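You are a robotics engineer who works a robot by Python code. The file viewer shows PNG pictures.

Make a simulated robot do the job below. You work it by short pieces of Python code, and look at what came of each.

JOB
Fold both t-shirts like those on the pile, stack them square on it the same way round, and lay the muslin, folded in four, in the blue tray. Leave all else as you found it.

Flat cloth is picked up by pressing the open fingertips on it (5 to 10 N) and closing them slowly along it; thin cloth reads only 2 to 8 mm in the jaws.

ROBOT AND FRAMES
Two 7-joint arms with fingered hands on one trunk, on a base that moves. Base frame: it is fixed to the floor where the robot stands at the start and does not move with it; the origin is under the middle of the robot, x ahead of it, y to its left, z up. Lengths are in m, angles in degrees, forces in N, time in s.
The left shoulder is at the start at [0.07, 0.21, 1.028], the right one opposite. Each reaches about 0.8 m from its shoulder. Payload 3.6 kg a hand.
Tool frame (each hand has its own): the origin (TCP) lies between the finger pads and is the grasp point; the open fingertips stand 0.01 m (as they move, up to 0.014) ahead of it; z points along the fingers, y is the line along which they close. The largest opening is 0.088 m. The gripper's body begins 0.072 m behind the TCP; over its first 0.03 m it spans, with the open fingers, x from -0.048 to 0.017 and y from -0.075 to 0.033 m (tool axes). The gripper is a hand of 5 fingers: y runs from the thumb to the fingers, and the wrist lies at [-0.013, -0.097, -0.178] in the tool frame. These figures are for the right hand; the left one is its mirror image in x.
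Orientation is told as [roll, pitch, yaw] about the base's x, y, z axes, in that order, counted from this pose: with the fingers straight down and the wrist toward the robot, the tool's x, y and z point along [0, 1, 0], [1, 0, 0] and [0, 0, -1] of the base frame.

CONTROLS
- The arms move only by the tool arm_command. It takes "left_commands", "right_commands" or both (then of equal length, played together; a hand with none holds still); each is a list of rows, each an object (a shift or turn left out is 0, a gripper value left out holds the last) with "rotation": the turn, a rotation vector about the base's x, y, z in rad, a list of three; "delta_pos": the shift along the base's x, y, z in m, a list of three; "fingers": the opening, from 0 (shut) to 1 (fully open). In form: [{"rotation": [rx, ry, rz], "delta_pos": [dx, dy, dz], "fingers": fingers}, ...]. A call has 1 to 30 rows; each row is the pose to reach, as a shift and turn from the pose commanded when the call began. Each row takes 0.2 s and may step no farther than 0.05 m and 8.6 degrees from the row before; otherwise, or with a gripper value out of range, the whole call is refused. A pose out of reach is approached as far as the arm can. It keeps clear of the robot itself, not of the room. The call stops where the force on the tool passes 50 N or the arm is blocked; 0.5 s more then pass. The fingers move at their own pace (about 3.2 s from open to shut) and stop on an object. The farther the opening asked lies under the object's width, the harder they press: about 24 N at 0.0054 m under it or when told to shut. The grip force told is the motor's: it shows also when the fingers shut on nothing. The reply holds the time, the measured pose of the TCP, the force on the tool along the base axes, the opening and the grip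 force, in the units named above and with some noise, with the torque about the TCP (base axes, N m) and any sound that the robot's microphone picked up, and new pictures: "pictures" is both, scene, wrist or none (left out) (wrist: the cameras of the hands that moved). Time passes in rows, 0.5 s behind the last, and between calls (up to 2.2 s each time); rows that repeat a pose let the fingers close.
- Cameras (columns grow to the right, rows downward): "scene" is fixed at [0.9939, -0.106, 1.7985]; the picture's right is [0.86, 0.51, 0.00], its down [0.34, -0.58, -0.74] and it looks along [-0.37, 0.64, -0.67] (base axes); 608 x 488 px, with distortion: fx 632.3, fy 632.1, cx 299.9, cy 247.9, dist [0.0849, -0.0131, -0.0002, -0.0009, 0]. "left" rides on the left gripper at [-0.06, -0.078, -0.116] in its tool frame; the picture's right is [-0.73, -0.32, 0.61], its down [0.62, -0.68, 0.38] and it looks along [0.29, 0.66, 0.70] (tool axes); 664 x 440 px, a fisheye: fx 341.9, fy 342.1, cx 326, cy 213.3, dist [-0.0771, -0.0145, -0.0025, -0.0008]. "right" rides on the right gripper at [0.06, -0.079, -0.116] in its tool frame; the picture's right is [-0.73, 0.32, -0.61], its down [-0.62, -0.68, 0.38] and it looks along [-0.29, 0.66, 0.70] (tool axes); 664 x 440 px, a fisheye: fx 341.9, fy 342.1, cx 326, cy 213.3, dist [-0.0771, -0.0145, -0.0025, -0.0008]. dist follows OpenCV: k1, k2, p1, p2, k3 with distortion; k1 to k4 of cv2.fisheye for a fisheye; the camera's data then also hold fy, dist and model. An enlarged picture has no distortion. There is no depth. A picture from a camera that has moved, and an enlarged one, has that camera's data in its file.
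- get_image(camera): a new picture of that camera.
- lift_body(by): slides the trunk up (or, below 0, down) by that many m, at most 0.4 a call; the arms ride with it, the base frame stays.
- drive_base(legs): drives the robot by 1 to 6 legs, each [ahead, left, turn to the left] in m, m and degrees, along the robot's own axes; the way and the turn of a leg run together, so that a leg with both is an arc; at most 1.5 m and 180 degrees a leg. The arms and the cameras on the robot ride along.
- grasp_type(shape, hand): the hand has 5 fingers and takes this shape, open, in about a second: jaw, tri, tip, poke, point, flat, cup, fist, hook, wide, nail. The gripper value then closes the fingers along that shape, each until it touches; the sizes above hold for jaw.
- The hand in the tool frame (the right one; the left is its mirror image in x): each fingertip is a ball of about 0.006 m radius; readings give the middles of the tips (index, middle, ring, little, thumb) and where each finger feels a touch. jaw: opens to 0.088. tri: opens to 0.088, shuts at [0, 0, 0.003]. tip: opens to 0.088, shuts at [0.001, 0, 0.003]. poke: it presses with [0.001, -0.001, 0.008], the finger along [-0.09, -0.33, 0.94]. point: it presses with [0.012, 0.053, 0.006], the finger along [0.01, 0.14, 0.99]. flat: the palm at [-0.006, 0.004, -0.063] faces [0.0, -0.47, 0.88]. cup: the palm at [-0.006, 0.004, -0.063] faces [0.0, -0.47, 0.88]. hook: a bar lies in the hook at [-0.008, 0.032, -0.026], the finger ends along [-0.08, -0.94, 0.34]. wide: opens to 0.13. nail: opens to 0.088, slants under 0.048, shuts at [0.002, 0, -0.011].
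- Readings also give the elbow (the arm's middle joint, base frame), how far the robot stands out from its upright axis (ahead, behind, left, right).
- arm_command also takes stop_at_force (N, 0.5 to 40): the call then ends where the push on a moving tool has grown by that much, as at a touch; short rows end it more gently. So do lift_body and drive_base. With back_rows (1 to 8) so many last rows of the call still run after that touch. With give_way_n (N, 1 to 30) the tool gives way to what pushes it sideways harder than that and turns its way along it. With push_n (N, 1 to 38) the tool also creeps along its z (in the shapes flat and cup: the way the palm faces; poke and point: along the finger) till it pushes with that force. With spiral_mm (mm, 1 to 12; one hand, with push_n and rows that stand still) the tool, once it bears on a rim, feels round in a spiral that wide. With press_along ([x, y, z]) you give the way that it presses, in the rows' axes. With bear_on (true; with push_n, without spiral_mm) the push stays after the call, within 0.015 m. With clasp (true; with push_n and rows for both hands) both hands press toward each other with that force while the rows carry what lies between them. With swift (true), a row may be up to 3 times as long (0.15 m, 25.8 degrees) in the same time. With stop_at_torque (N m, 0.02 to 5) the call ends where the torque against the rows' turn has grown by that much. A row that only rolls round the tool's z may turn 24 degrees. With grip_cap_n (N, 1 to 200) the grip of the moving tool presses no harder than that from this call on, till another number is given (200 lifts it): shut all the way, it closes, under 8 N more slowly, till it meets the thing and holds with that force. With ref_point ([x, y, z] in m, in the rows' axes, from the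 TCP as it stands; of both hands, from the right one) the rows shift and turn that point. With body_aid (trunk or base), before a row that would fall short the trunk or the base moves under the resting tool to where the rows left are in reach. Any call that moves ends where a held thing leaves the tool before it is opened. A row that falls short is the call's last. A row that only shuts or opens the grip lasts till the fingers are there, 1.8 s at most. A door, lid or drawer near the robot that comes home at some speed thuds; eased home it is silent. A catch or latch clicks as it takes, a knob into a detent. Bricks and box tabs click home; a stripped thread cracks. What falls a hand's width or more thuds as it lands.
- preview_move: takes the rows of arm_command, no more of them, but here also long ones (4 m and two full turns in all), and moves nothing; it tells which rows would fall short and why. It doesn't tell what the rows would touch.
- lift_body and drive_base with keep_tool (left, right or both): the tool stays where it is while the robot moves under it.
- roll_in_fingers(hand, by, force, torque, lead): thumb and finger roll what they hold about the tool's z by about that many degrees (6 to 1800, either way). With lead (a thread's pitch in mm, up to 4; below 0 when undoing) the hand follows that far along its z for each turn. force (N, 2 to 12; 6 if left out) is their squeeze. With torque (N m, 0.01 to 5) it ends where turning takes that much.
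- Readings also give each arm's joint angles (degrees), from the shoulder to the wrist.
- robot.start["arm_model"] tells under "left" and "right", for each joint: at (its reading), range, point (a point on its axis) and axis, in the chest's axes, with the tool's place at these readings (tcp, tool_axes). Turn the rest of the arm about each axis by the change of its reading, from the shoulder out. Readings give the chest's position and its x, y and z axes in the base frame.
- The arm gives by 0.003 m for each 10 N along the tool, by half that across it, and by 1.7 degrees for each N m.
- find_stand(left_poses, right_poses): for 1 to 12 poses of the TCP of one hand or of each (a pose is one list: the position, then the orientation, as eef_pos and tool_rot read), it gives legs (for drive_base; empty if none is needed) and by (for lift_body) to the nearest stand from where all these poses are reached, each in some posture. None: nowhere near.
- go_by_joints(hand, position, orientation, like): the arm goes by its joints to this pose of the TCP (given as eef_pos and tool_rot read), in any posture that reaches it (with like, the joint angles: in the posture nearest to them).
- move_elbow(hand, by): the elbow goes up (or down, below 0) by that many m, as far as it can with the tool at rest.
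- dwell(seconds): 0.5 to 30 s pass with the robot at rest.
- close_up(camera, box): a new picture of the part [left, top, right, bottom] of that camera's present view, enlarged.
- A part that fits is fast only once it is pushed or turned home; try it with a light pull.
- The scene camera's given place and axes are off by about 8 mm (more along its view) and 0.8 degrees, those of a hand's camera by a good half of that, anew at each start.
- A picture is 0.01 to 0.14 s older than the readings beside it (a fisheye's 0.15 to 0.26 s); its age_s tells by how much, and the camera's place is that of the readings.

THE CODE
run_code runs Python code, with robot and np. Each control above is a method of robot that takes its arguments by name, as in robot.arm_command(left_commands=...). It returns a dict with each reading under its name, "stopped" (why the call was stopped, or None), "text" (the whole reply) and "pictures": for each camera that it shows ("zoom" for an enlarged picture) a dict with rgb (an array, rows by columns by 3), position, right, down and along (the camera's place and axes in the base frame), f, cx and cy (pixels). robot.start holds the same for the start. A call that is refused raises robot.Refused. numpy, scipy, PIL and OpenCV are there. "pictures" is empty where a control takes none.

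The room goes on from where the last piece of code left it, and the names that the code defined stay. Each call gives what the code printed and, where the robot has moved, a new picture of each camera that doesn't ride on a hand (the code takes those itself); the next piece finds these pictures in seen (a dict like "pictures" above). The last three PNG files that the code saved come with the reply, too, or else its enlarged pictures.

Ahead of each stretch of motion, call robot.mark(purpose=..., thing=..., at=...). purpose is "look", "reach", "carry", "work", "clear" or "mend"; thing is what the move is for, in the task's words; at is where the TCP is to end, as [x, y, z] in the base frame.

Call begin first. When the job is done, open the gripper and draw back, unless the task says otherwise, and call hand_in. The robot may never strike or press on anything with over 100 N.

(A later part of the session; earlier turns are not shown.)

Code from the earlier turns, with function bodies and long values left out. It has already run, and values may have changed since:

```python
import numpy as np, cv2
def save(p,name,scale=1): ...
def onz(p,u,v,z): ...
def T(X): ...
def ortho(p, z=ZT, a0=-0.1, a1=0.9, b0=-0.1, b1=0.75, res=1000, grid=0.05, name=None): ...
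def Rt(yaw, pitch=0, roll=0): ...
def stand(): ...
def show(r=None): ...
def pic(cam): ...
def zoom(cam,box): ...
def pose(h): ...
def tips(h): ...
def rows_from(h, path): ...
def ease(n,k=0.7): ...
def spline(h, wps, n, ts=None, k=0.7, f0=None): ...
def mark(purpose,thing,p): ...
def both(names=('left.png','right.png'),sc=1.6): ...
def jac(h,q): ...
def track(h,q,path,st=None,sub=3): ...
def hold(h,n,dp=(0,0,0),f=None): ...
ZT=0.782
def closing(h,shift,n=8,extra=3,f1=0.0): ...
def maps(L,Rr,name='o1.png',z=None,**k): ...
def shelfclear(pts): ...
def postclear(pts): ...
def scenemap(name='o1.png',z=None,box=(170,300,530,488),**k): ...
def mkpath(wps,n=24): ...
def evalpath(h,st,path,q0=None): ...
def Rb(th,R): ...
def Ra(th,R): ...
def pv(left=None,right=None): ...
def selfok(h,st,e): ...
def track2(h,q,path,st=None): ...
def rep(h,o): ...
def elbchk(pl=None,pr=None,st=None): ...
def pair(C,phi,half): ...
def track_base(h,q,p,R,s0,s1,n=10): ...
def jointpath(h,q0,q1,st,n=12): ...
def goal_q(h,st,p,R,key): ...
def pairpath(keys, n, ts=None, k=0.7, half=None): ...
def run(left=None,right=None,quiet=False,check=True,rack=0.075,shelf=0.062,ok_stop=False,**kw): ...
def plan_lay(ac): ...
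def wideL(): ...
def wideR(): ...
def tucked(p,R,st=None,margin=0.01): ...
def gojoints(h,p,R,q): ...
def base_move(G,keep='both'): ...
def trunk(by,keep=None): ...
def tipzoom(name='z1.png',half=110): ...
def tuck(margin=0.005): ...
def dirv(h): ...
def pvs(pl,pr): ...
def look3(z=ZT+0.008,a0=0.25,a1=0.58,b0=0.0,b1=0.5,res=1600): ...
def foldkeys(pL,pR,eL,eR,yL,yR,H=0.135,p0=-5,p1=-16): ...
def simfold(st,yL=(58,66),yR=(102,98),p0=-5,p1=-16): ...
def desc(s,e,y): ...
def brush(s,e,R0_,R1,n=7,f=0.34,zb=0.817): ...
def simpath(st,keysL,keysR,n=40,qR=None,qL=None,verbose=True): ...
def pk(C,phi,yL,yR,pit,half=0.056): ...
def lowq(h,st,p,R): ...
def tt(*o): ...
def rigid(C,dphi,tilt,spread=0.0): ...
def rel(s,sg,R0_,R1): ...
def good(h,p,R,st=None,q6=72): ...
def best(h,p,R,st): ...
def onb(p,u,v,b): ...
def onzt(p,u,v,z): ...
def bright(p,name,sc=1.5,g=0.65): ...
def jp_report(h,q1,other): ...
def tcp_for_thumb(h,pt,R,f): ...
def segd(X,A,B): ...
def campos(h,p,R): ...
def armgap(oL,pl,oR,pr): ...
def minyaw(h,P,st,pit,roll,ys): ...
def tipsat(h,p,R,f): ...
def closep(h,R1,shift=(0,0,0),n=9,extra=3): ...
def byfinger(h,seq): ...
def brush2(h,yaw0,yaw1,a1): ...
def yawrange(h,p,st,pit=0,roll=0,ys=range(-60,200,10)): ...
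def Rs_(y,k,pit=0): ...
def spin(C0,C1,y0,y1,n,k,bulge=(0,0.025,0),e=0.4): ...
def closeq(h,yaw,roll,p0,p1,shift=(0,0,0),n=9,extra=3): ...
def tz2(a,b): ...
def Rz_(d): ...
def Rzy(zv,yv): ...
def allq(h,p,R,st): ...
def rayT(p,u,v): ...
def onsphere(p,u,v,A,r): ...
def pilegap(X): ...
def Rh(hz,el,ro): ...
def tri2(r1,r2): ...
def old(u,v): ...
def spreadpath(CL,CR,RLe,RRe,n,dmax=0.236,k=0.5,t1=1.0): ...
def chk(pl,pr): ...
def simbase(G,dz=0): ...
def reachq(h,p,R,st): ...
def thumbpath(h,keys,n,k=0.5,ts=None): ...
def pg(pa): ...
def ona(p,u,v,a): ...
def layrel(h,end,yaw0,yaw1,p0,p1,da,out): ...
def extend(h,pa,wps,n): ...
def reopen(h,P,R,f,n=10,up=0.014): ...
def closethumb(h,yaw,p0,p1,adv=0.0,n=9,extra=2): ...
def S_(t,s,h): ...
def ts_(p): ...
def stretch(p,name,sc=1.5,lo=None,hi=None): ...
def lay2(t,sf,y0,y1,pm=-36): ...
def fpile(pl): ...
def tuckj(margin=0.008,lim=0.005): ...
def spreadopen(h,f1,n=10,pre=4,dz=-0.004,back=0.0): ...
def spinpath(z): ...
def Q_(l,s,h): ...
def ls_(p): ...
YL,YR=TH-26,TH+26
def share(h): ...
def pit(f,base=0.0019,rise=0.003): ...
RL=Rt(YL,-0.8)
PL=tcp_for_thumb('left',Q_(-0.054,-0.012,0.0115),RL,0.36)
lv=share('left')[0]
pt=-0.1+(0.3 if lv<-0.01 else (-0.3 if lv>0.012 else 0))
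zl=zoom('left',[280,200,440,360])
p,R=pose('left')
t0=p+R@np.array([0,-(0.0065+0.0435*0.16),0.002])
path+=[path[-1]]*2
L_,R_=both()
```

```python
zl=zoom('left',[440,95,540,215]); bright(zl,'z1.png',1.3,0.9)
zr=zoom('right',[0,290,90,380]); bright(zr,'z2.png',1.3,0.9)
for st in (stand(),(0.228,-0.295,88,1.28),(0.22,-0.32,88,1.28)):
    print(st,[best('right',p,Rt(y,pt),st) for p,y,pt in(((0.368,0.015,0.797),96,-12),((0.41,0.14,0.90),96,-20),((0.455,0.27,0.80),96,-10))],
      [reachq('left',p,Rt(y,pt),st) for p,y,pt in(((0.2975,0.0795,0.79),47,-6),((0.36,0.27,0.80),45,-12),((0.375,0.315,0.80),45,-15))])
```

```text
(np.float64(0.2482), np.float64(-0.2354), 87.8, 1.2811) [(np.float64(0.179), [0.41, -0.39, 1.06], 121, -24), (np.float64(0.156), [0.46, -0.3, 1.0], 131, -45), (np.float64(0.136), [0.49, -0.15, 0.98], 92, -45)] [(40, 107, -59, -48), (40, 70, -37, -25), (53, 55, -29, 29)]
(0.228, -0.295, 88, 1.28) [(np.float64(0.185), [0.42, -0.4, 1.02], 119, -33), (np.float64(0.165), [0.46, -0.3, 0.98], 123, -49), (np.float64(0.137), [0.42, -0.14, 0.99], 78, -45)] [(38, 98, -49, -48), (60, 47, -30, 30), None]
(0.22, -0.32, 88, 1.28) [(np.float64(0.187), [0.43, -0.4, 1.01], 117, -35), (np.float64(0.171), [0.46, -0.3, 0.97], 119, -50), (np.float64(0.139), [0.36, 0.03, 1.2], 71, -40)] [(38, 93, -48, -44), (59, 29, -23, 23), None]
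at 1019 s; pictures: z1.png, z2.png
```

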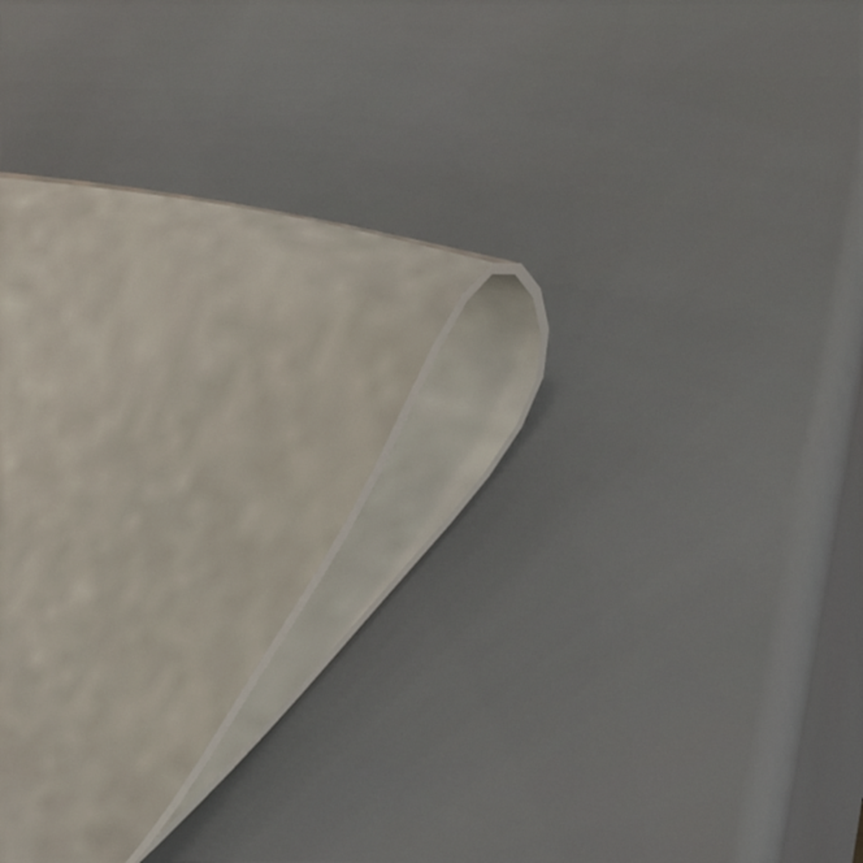

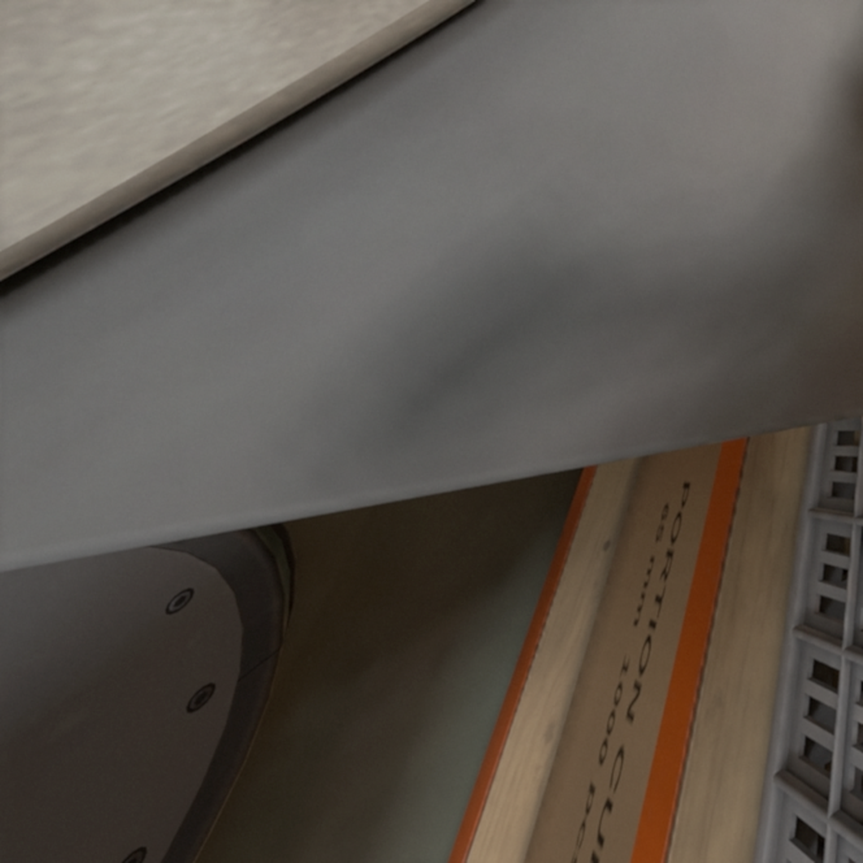

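```python
s=1.3
A=onzt(zl,480/s,483/s,0.783); B=onzt(zl,300/s,692/s,0.783); print(A,B,'table edge',onzt(zl,790/s,560/s,ZT))
e=(A-B)/np.linalg.norm(A-B); nrm=np.array([-e[1],e[0],0])
def onplane(p,u,v,P0,n):
    X=np.array(T(onz(p,u,v,0.70)));Y=np.array(T(onz(p,u,v,0.80))); t=((P0-X)@n)/((Y-X)@n); return X+t*(Y-X)
for u,v in((548,335),(520,268),(490,272),(440,340),(380,470),(300,615),(220,735)):
    X=onplane(zl,u/s,v/s,A,nrm); print((u,v),np.round(X,4),round((X-A)@e,4))
print([onzt(zl,u/s,v/s,0.792) for u,v in((10,173),(250,207),(490,260))],[onzt(zr,u/s,v/s,0.785) for u,v in((5,285),(250,135),(475,5))])
```

```text
[0.36  0.012 0.783] [0.344 0.02  0.783] table edge [ 0.354 -0.005  0.782]
(548, 335) [0.3676 0.0082 0.7885] 0.0085
(520, 268) [0.3675 0.0083 0.7954] 0.0083
(490, 272) [0.3657 0.0092 0.7975] 0.0063
(440, 340) [0.3613 0.0113 0.7969] 0.0015
(380, 470) [0.3548 0.0146 0.7928] -0.0058
(300, 615) [0.3464 0.0188 0.7891] -0.0152
(220, 735) [0.3384 0.0228 0.7872] -0.0242
[array([0.39 , 0.05 , 0.792]), array([0.38 , 0.029, 0.792]), array([0.372, 0.011, 0.792])] [array([0.374, 0.022, 0.785]), array([0.383, 0.044, 0.785]), array([0.399, 0.077, 0.785])]
at 1019 s; pictures: none, as the robot has not moved
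```

```python
show()
p=zoom('scene',[335,380,440,470])
import inspect
```

```text
left [0.2975 0.0795 0.7896] [-0.1 -6.3 47.4] F [0.5 1.7 5.8] w 0.0082 g 11.8 elb [-0.07 -0.06  1.01] q [ 18  28 -79 108  -8 -52  49]
right [0.5044 0.0849 0.8744] [ -0.2 -17.7  73.7] F [ 0.8 -1.5  0.3] w 0.0306 g 0.1 elb [ 0.53 -0.35  1.03] q [-39  15  -6 133 -25 -46  41]
stand [ 0.248 -0.235 87.8    1.281] out [0.37, 0.27, 0.39, 0.34]
at 1019 s; pictures: 1770_zoom.png
```

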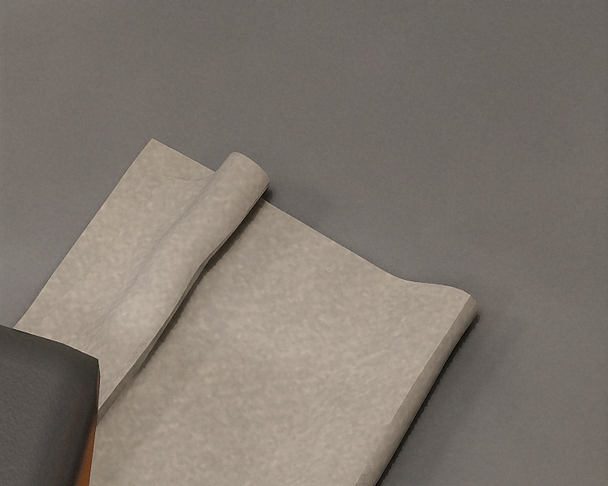

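```python
ortho(p,z=ZT+0.003,a0=0.25,a1=0.55,b0=0.12,b1=0.40,res=2500,grid=0.02,name='o.png')
L,Rr=both()
print(tips('left'),tips('right'))
```

```text
[[0.30603962 0.0822822  0.78886225]
 [0.29668764 0.09205499 0.78833024]
 [0.28469275 0.09866383 0.78955733]
 [0.27359583 0.10730632 0.79996962]
 [0.29500364 0.07693529 0.79011032]] [[0.5064559  0.10685136 0.87761885]
 [0.52080868 0.10178011 0.8776167 ]
 [0.53146535 0.09800309 0.88091966]
 [0.54417138 0.0931217  0.89100424]
 [0.49802735 0.066284   0.86560433]]
at 1019 s; pictures: o.png, left.png, right.png
```

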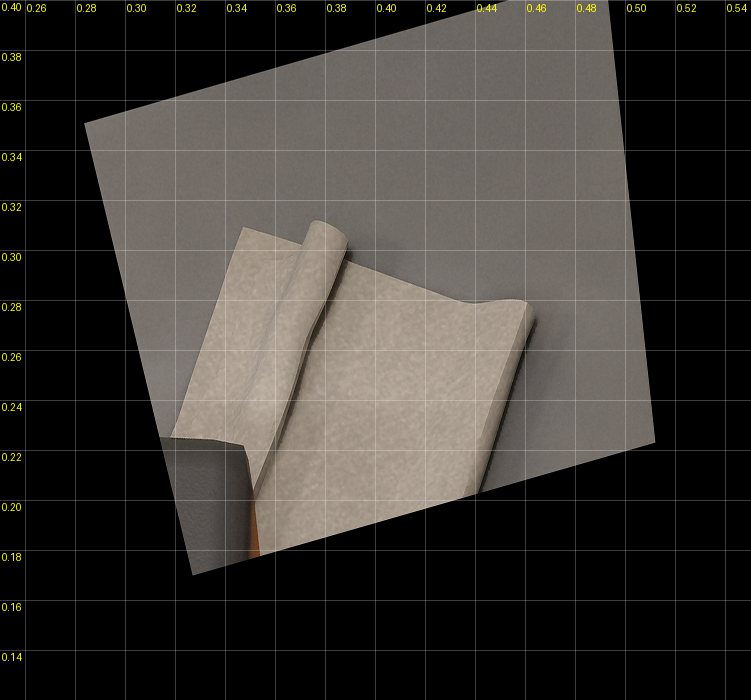

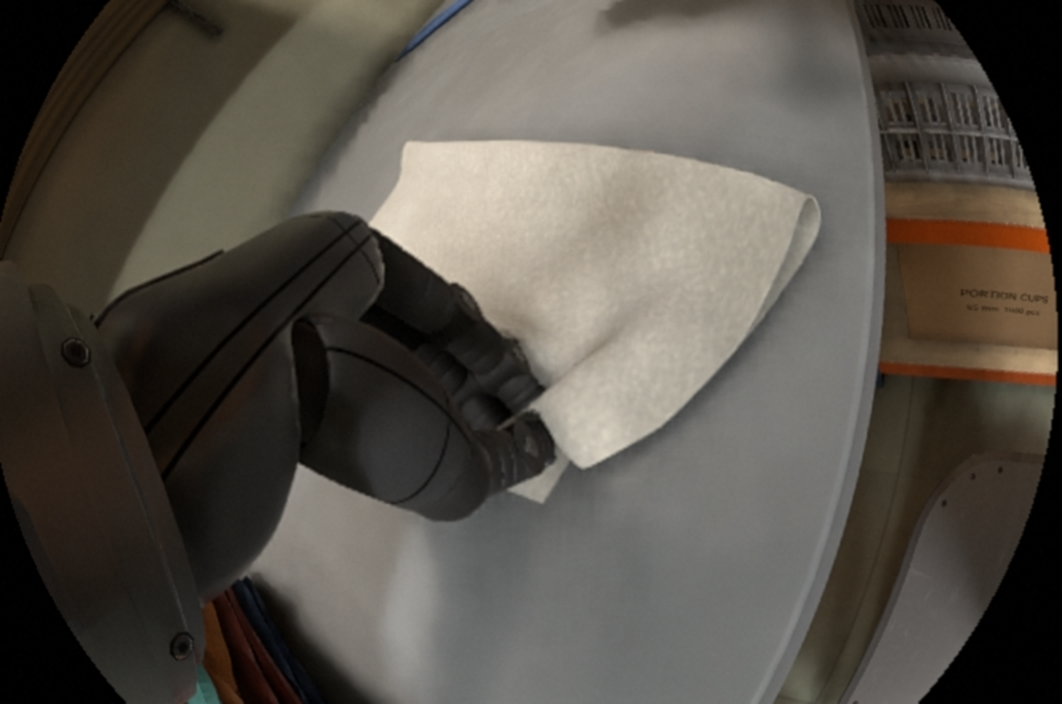

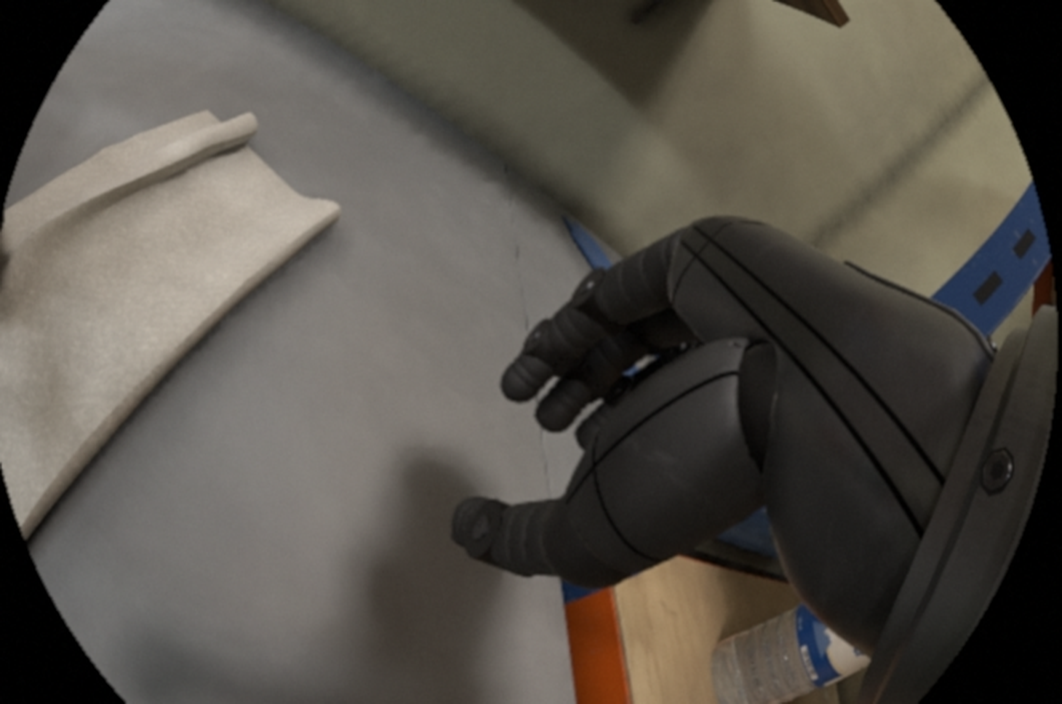

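```python
hd=np.array([np.cos(np.radians(71)),np.sin(np.radians(71)),0])
Rp=Rt(96,-20)
th0=np.array([0.360,0.012,0.7895])
pre=tcp_for_thumb('right',th0-0.022*hd+[0,0,0.02],Rp,0.5)
print(pre)
tq=tucked(pre,Rp); print(tq)
pa=spline('right',[((0.45,0.04,0.865),Rt(85,-20),0.45),(pre,Rp,0.5)],12)
pl=[(pose('left')[0],pose('left')[1],None)]*12
chk(pl,pa)
z=zoom('left',[400,90,540,230])
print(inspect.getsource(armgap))
```

```text
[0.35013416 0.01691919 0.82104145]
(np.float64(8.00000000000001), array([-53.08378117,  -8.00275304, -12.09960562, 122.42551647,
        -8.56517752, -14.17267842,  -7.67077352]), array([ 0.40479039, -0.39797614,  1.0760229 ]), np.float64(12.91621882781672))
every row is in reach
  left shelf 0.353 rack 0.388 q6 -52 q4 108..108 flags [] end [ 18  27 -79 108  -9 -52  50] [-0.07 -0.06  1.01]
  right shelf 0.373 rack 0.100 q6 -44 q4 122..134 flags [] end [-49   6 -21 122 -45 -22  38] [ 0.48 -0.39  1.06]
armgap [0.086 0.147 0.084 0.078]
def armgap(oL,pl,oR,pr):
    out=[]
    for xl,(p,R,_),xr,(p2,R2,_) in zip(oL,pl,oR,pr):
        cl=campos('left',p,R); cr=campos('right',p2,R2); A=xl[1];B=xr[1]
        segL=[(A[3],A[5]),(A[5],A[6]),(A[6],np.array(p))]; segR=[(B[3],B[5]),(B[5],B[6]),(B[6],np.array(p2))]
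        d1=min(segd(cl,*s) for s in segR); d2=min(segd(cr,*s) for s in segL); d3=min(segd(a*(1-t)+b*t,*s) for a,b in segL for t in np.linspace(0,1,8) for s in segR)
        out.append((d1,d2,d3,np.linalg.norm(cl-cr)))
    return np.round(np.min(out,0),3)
at 1019 s; pictures: scene, 1774_zoom.png
```

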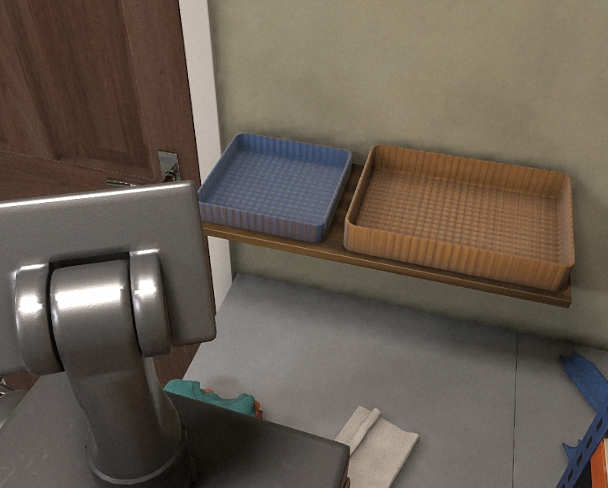

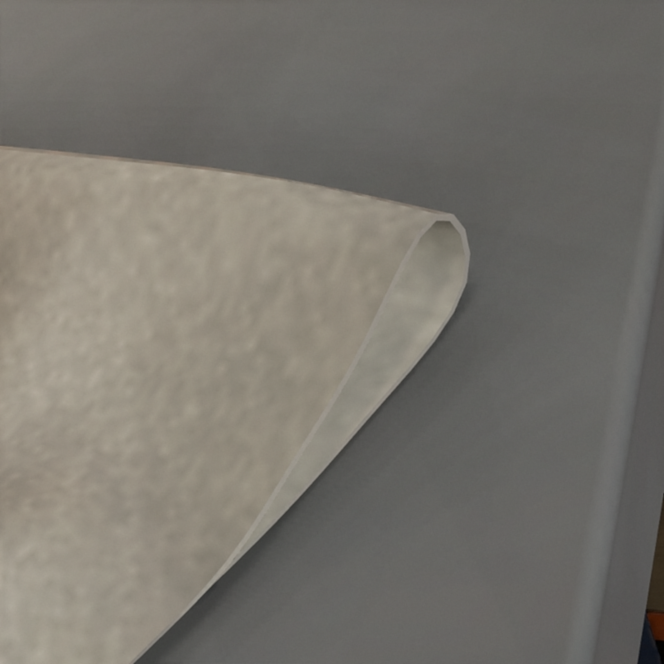

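```python
mark('reach','muslin',pre)
run(right=pa,rack=0.09)
L,Rr=both()
print(tips('right'))
```

```text
stopped: None t 1022.1
left [0.2974 0.0793 0.7896] [-0.1 -6.3 47.4] F [0.1 2.  5.6] w 0.0082 g 11.9 elb [-0.07 -0.06  1.01] q [ 18  28 -79 108  -8 -52  49]
right [0.3508 0.0181 0.8211] [  0.1 -20.1  96.2] F [-0.  -1.6 -0.4] w 0.0425 g 0.0 elb [ 0.51 -0.38  1.05] q [-45  14 -26 122 -51 -28  50]
stand [ 0.248 -0.235 87.8    1.281] out [0.36, 0.27, 0.39, 0.33]
[[ 0.34344449  0.04408196  0.82691154]
 [ 0.3567179   0.04690518  0.82781491]
 [ 0.37105101  0.04650524  0.83080353]
 [ 0.38401253  0.04586507  0.84015069]
 [ 0.35416603 -0.00644857  0.80905312]]
at 1022 s; pictures: scene, left.png, right.png
```

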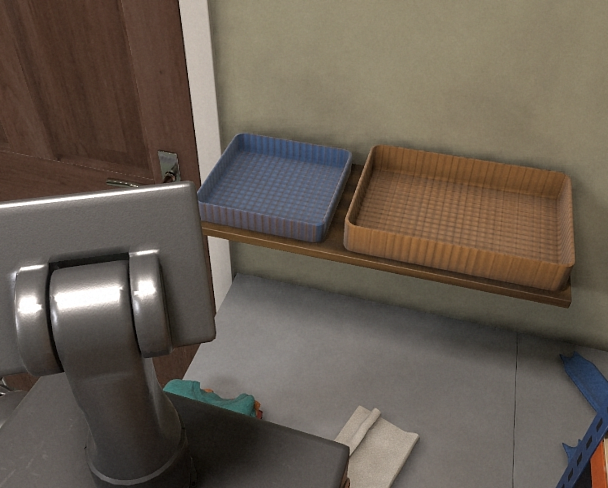

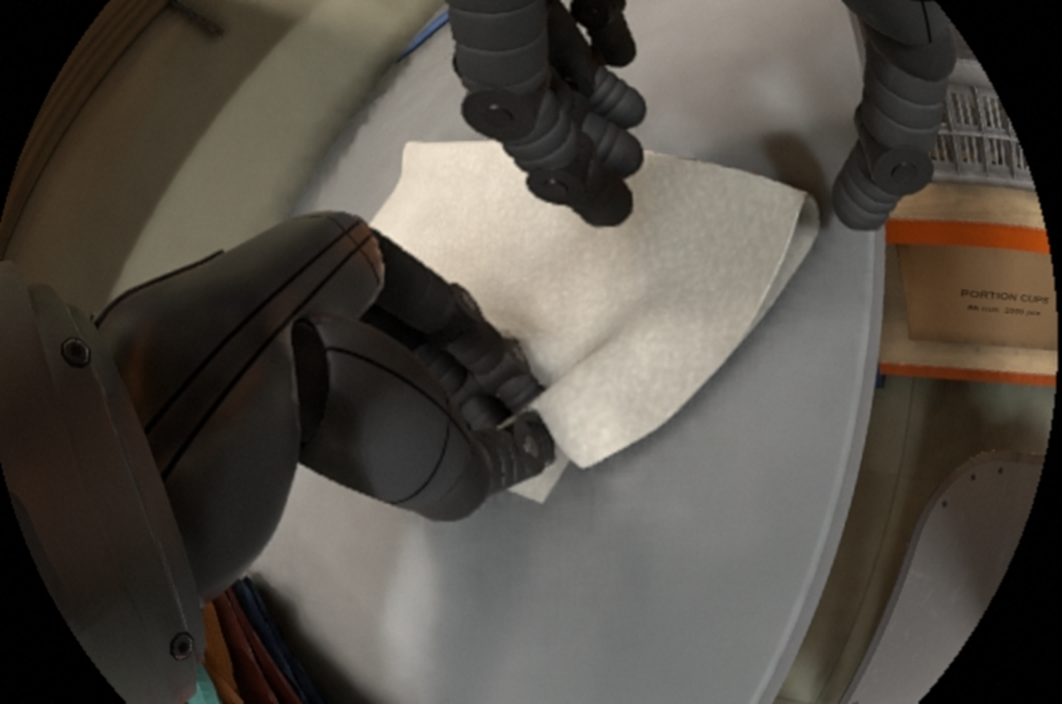

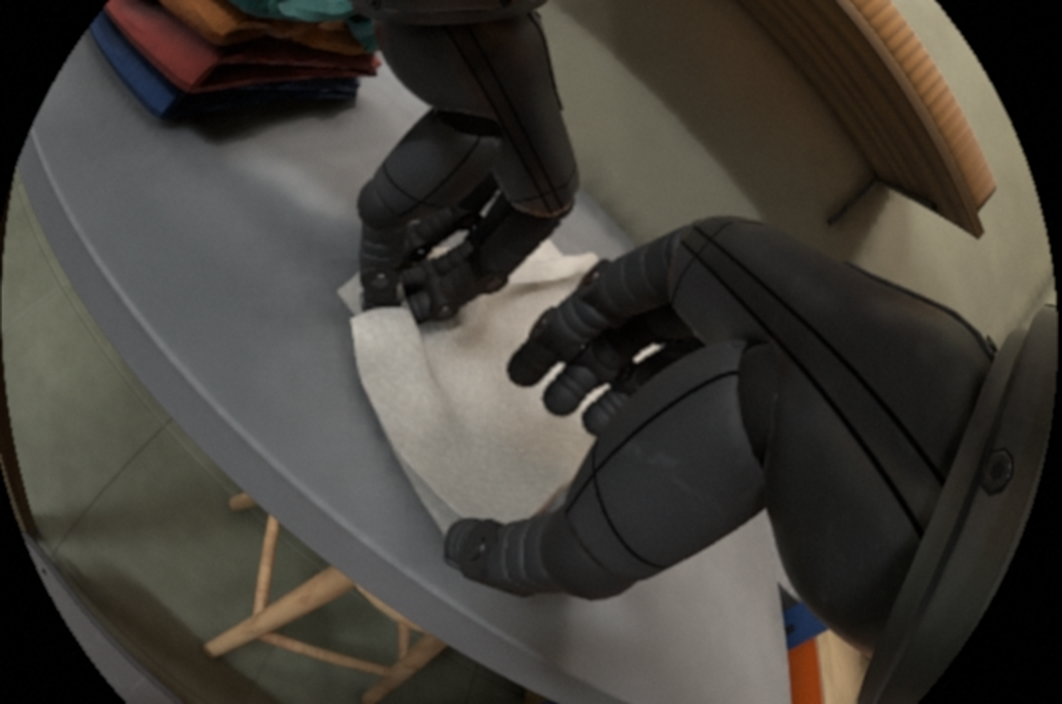

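```python
t1=np.array([0.3555,0.000,0.7915]); t2=np.array([0.3612,0.0185,0.7900])
pa=thumbpath('right',[(t1,Rp,0.5),(t2,Rp,0.5)],9)
pl=[(pose('left')[0],pose('left')[1],None)]*9
chk(pl,pa)
mark('reach','muslin',pa[-1][0])
run(right=pa,rack=0.09)
L,Rr=both()
print(tips('right'))
z=zoom('left',[400,70,560,230])
```

```text
every row is in reach
  left shelf 0.353 rack 0.388 q6 -52 q4 108..108 flags [] end [ 18  27 -79 108  -9 -52  50] [-0.07 -0.06  1.01]
  right shelf 0.437 rack 0.117 q6 -28 q4 118..122 flags [] end [-40  14 -25 118 -48 -28  50] [ 0.52 -0.35  1.03]
armgap [0.088 0.132 0.071 0.058]
stopped: None t 1024.4
left [0.2974 0.0793 0.7896] [-0.1 -6.3 47.4] F [0.8 2.3 5.7] w 0.0082 g 12.1 elb [-0.07 -0.06  1.01] q [ 18  28 -79 108  -8 -52  49]
right [0.3581 0.0437 0.801 ] [  0.1 -20.   96.2] F [-0.2 -1.9  0. ] w 0.0427 g 0.0 elb [ 0.52 -0.35  1.03] q [-40  14 -25 117 -47 -27  50]
stand [ 0.248 -0.235 87.8    1.281] out [0.36, 0.27, 0.39, 0.34]
[[0.3507434  0.06969201 0.80676507]
 [0.36401664 0.07251679 0.80766603]
 [0.37834919 0.07212204 0.81065805]
 [0.39130894 0.07149809 0.82000875]
 [0.3614683  0.01913056 0.78899636]]
at 1024 s; pictures: scene, left.png, right.png
```

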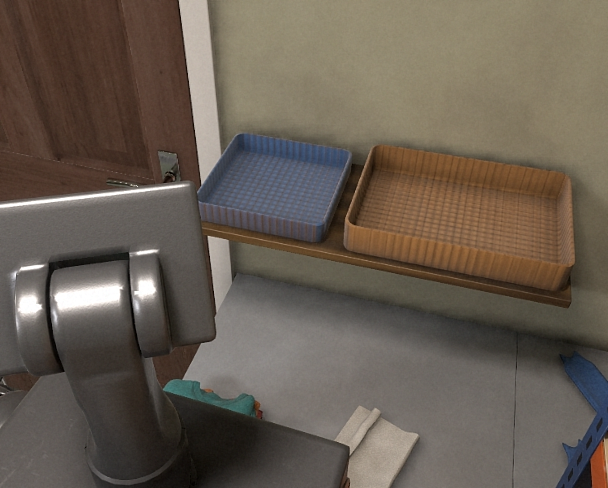

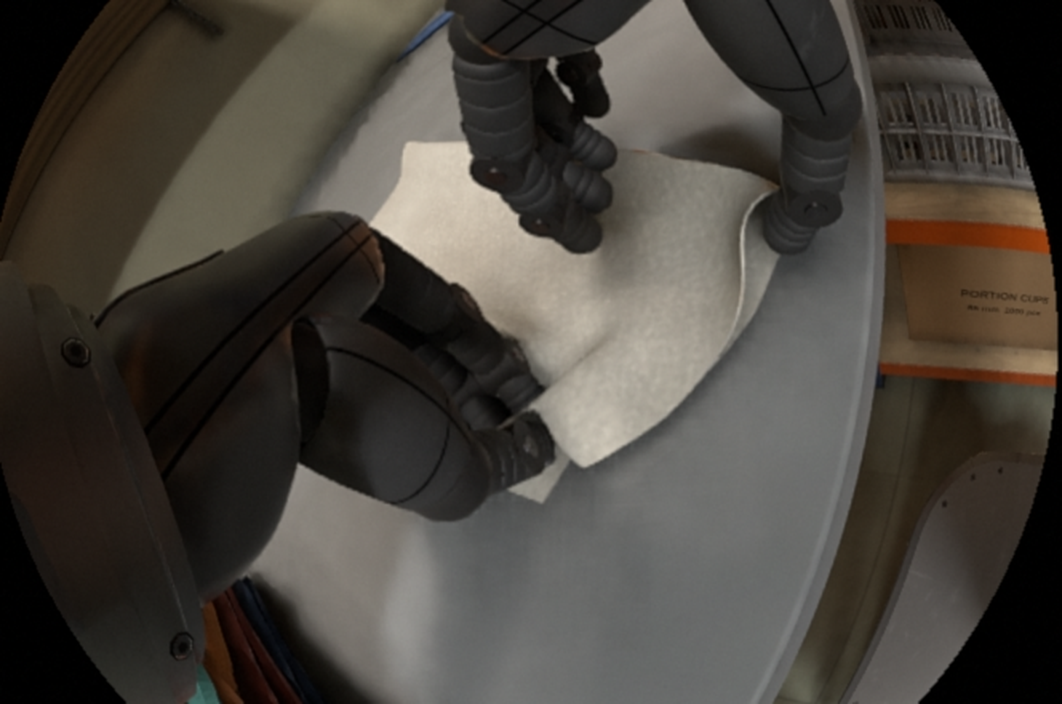

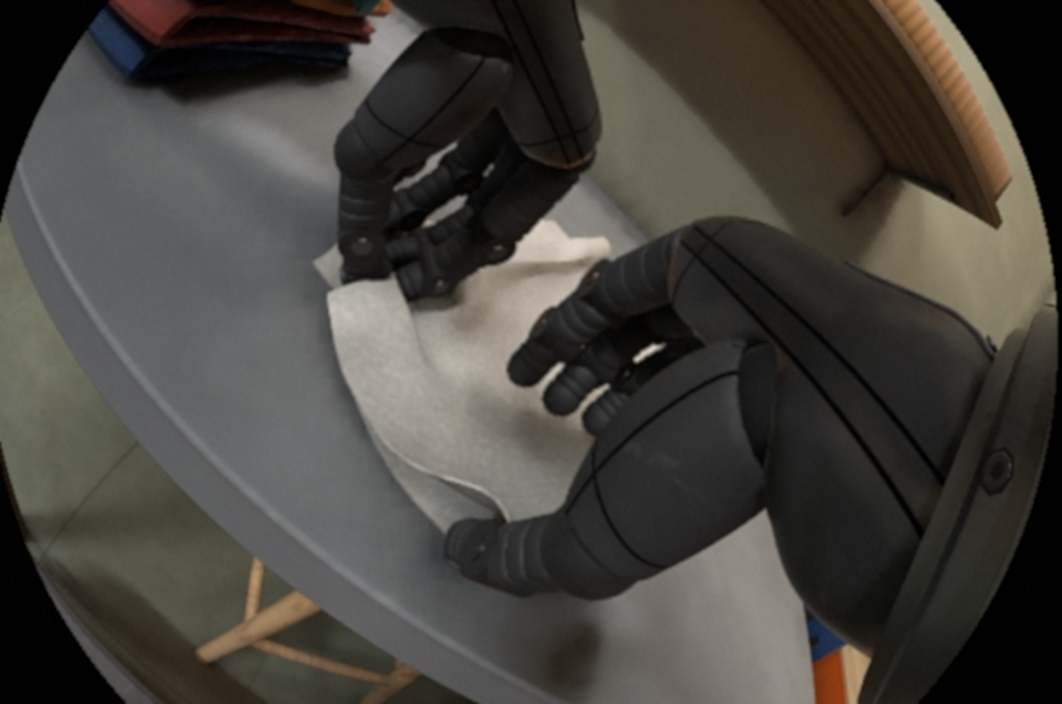

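```python
pa=closethumb('right',96,-20,-6,adv=0.001,n=9,extra=2)
pl=[(pose('left')[0],pose('left')[1],None)]*len(pa)
chk(pl,pa)
```

```text
every row is in reach
  left shelf 0.353 rack 0.388 q6 -52 q4 108..108 flags [] end [ 18  27 -79 108  -9 -52  50] [-0.07 -0.06  1.01]
  right shelf 0.423 rack 0.097 q6 -47 q4 117..122 flags [] end [-34  20 -31 122 -29 -47  40] [ 0.55 -0.32  1.02]
armgap [0.096 0.127 0.071 0.053]
at 1024 s; pictures: scene
```

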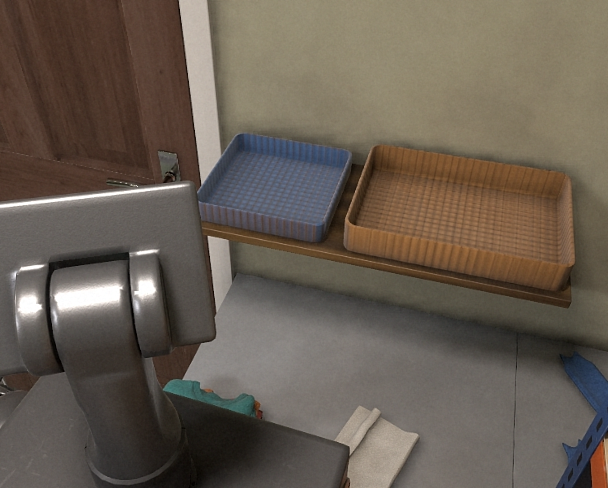

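```python
for yw,p1 in[(96,-12),(96,-15),(99,-12),(99,-8)]:
    p,R=pose('right')
    pa=closethumb('right',yw,-20,p1,adv=0.001,n=9,extra=2)
    print(yw,p1); chk([(pose('left')[0],pose('left')[1],None)]*len(pa),pa)
```

```text
96 -12
every row is in reach
  left shelf 0.353 rack 0.388 q6 -52 q4 108..108 flags [] end [ 18  27 -79 108  -9 -52  50] [-0.07 -0.06  1.01]
  right shelf 0.438 rack 0.102 q6 -37 q4 117..120 flags [] end [-38  18 -29 120 -38 -37  45] [ 0.54 -0.34  1.03]
armgap [0.098 0.133 0.071 0.059]
96 -15
every row is in reach
  left shelf 0.353 rack 0.388 q6 -52 q4 108..108 flags [] end [ 18  27 -79 108  -9 -52  50] [-0.07 -0.06  1.01]
  right shelf 0.438 rack 0.107 q6 -32 q4 117..119 flags [] end [-40  16 -27 119 -43 -32  47] [ 0.53 -0.35  1.04]
armgap [0.098 0.133 0.071 0.059]
99 -12
every row is in reach
  left shelf 0.353 rack 0.388 q6 -52 q4 108..108 flags [] end [ 18  27 -79 108  -9 -52  50] [-0.07 -0.06  1.01]
  right shelf 0.437 rack 0.090 q6 -37 q4 117..120 flags [] end [-37  21 -30 120 -35 -37  44] [ 0.55 -0.33  1.03]
armgap [0.098 0.133 0.071 0.059]
99 -8
every row is in reach
  left shelf 0.353 rack 0.388 q6 -52 q4 108..108 flags [] end [ 18  27 -79 108  -9 -52  50] [-0.07 -0.06  1.01]
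  right shelf 0.427 rack 0.087 q6 -43 q4 117..121 flags [] end [-34  22 -32 121 -30 -43  41] [ 0.56 -0.32  1.03]
armgap [0.098 0.133 0.071 0.059]
at 1024 s; pictures: scene
```

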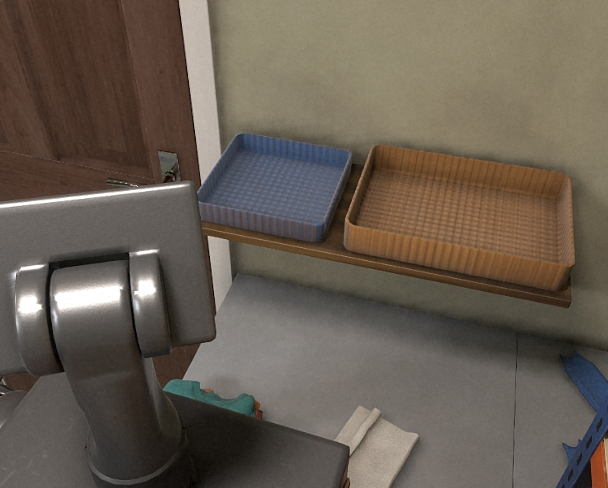

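```python
pa=closethumb('right',96,-20,-12,adv=0.001,n=9,extra=3)
mark('reach','muslin',pa[-1][0])
run(right=pa,rack=0.09,ok_stop=True)
L,Rr=both()
print(tips('right'))
```

```text
stopped: None t 1027.5
left [0.2974 0.0793 0.7896] [-0.1 -6.3 47.4] F [0.  2.4 5.8] w 0.0082 g 12.0 elb [-0.07 -0.06  1.01] q [ 18  28 -79 108  -8 -52  49]
right [0.3611 0.0248 0.794 ] [ -0.3 -12.   95.8] F [ 0.8 -0.9  2.6] w 0.0 g 11.9 elb [ 0.53 -0.34  1.03] q [-38  17 -28 120 -38 -38  44]
stand [ 0.248 -0.235 87.8    1.281] out [0.36, 0.27, 0.39, 0.36]
[[0.35542575 0.02842906 0.79066941]
 [0.36649293 0.02930264 0.7908803 ]
 [0.38363591 0.02657279 0.79401179]
 [0.39678384 0.02626016 0.80364995]
 [0.36087846 0.0172722  0.78872714]]
at 1027 s; pictures: scene, left.png, right.png
```

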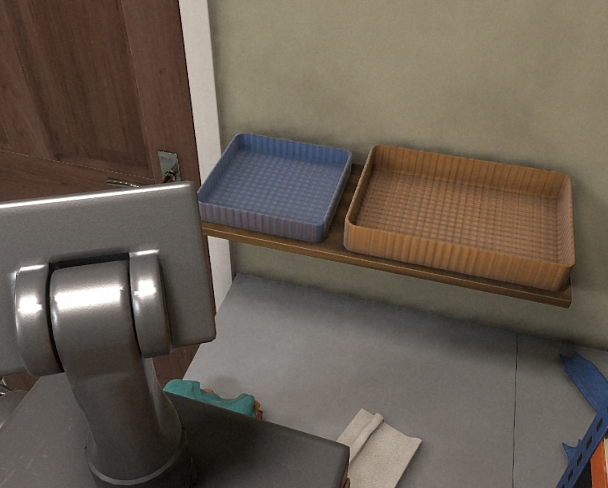

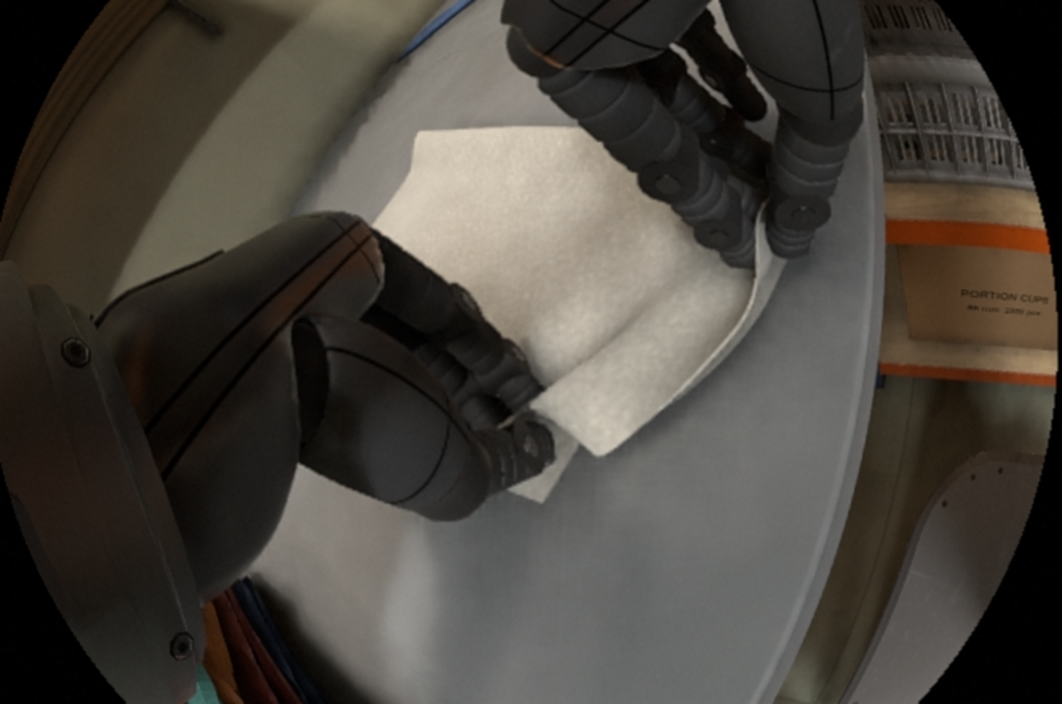

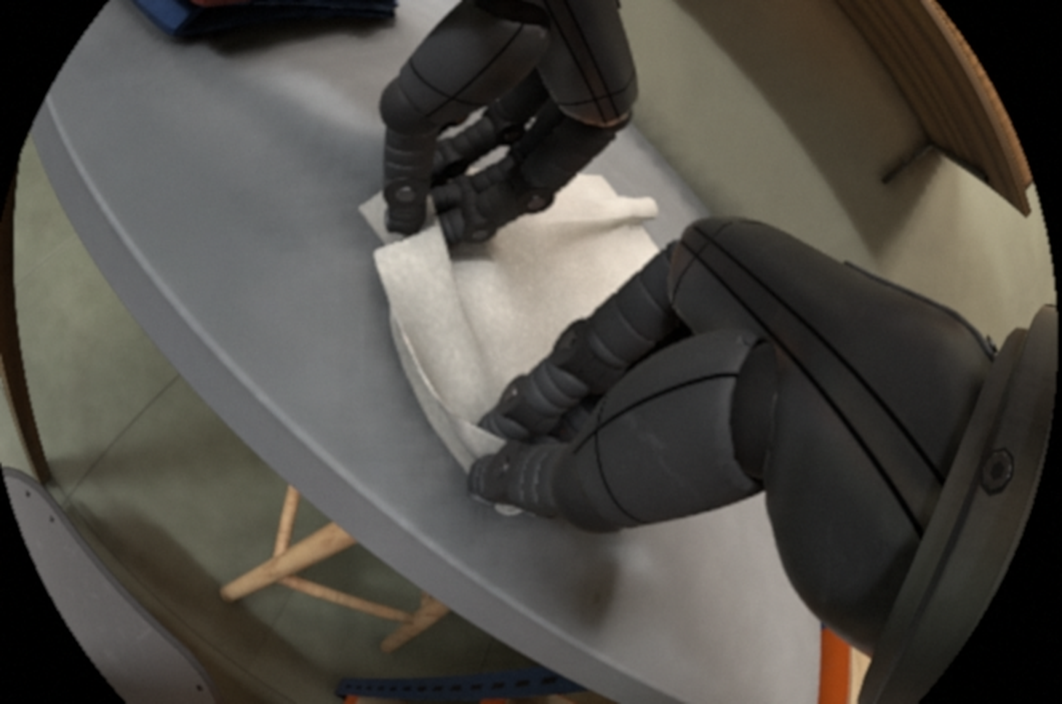

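```python
p=zoom('scene',[335,385,440,488])
ortho(p,z=ZT+0.003,a0=0.25,a1=0.55,b0=0.12,b1=0.40,res=2500,grid=0.02,name='o.png')
ortho(L,z=ZT+0.003,a0=0.22,a1=0.52,b0=-0.02,b1=0.32,res=2500,grid=0.02,name='o2.png')
z=zoom('left',[420,90,530,200]); save(z,'z.png',1)
```

```text
at 1027 s; pictures: o.png, o2.png, z.png
```

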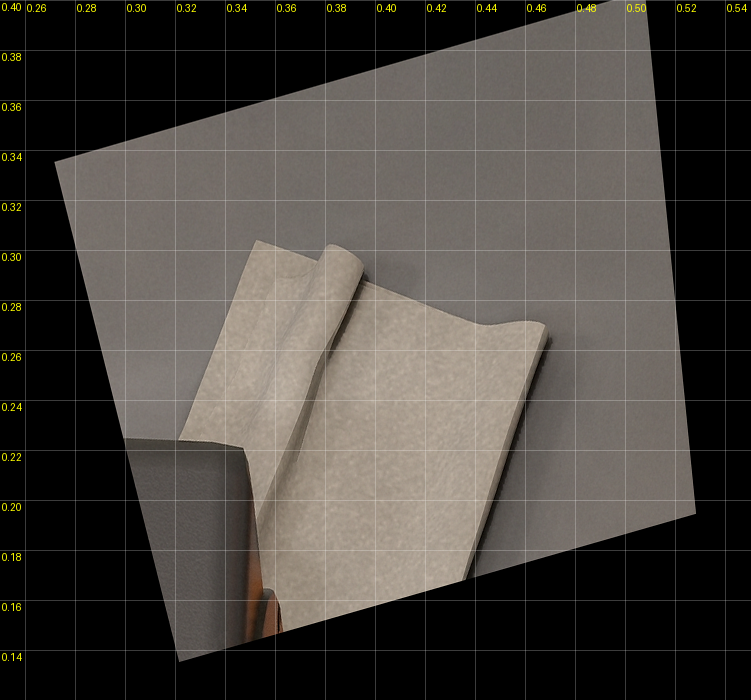

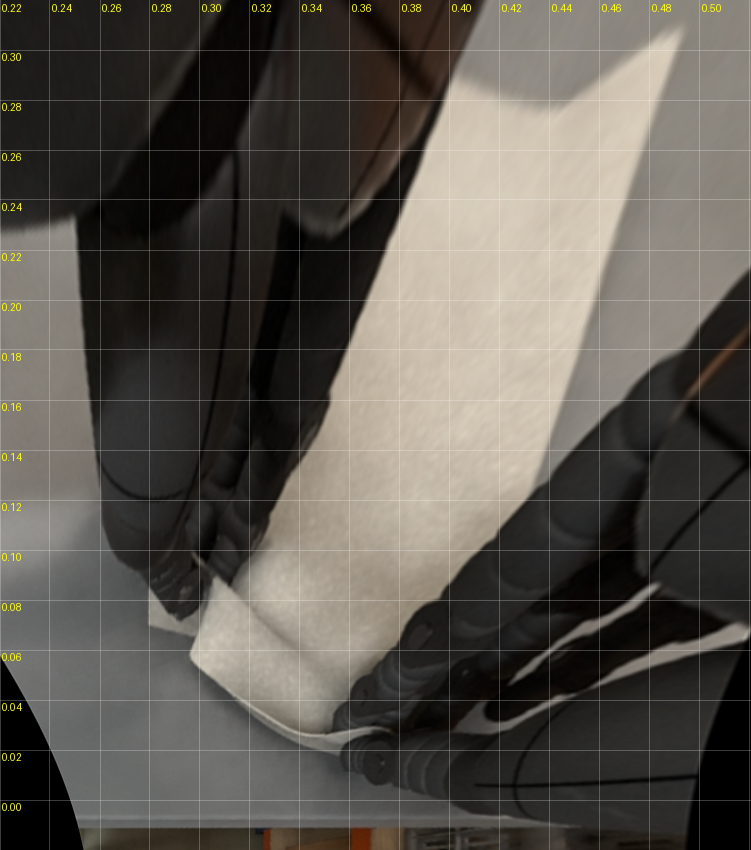

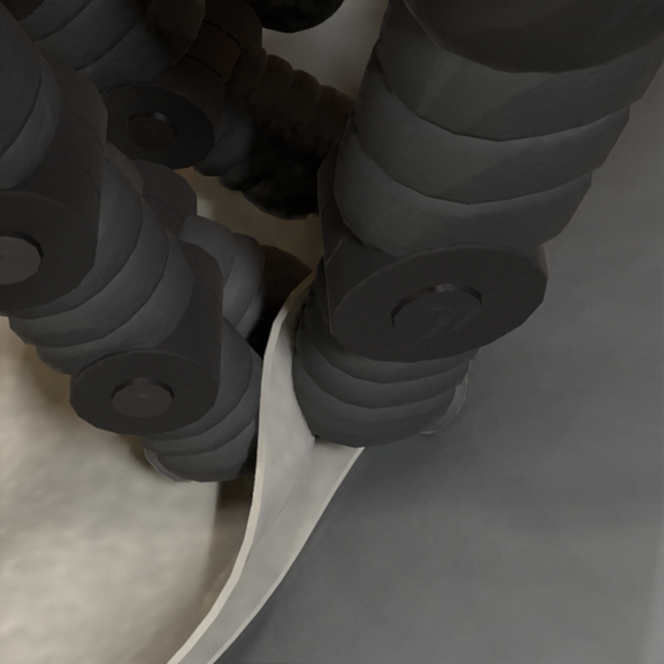

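```python
C2=np.array([0.352,0.304,0]); TH2=70.0
S2=np.array([np.cos(np.radians(TH2)),np.sin(np.radians(TH2)),0]); L2=np.array([S2[1],-S2[0],0])
def Q2(l,s,z): return C2+l*L2+s*S2+np.array([0,0,z])
def ls2(p): d=np.array(p)-C2; return np.round([d@L2,d@S2,p[2]],4)
pL0,pR0=pose('left')[0],pose('right')[0]; l0,r0=ls2(pL0),ls2(pR0); print(l0,r0)
def tri(u,e=0.18):
    x=2*u-1; return 1-(np.sqrt(x*x+e*e)-e)/(np.sqrt(1+e*e)-e)
def sm(u,a,b): t=np.clip((u-a)/(b-a),0,1); return t*t*(3-2*t)
def fold2(u,yl=42,yr=94,pl_=-20,pr_=-22):
    up=0.006*sm(u,0,0.04)*(1-u)
    PL=Q2(l0[0]+(0.021-l0[0])*sm(u,0,0.5),l0[1]+(-0.034-l0[1])*u,l0[2]+(0.812-l0[2])*u+0.060*tri(u)+up)
    PR=Q2(r0[0]+(0.107-r0[0])*sm(u,0,0.5),r0[1]+(-0.006-r0[1])*u,r0[2]+(0.810-r0[2])*u+0.088*tri(u)+up)
    w=sm(u,0,0.4)
    return (PL,Rt(47.4+(yl-47.4)*w,-6.3+(pl_+6.3)*w),None),(PR,Rt(95.8+(yr-95.8)*w,-12+(pr_+12)*w),None)
us=ease(26,0.5)
pl=[fold2(u)[0] for u in us]; pr=[fold2(u)[1] for u in us]
chk(pl,pr)
print([round(float(np.linalg.norm(campos('left',a[0],a[1])-campos('right',b[0],b[1]))),3) for a,b in zip(pl,pr)])
print(pl[-1][0],pr[-1][0])
```

```text
[ 0.0255 -0.2298  0.7896] [ 0.104  -0.2592  0.794 ]
every row is in reach
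  left shelf 0.222 rack 0.350 q6 -53 q4 75..109 flags [] end [ 38  14 -79  75   5 -23  44] [0.   0.03 1.05]
  right shelf 0.260 rack 0.074 q6 -47 q4 96..130 flags [] end [ -2  24 -25  96 -12 -31  39] [ 0.58 -0.16  0.99]
armgap [0.099 0.126 0.083 0.061]
[0.062, 0.061, 0.061, 0.062, 0.064, 0.066, 0.07, 0.073, 0.077, 0.08, 0.082, 0.083, 0.083, 0.083, 0.082, 0.082, 0.081, 0.081, 0.081, 0.081, 0.081, 0.082, 0.082, 0.082, 0.083, 0.083]
[0.36010486 0.26486803 0.812     ] [0.45049499 0.26176569 0.81      ]
at 1027 s; pictures: scene
```

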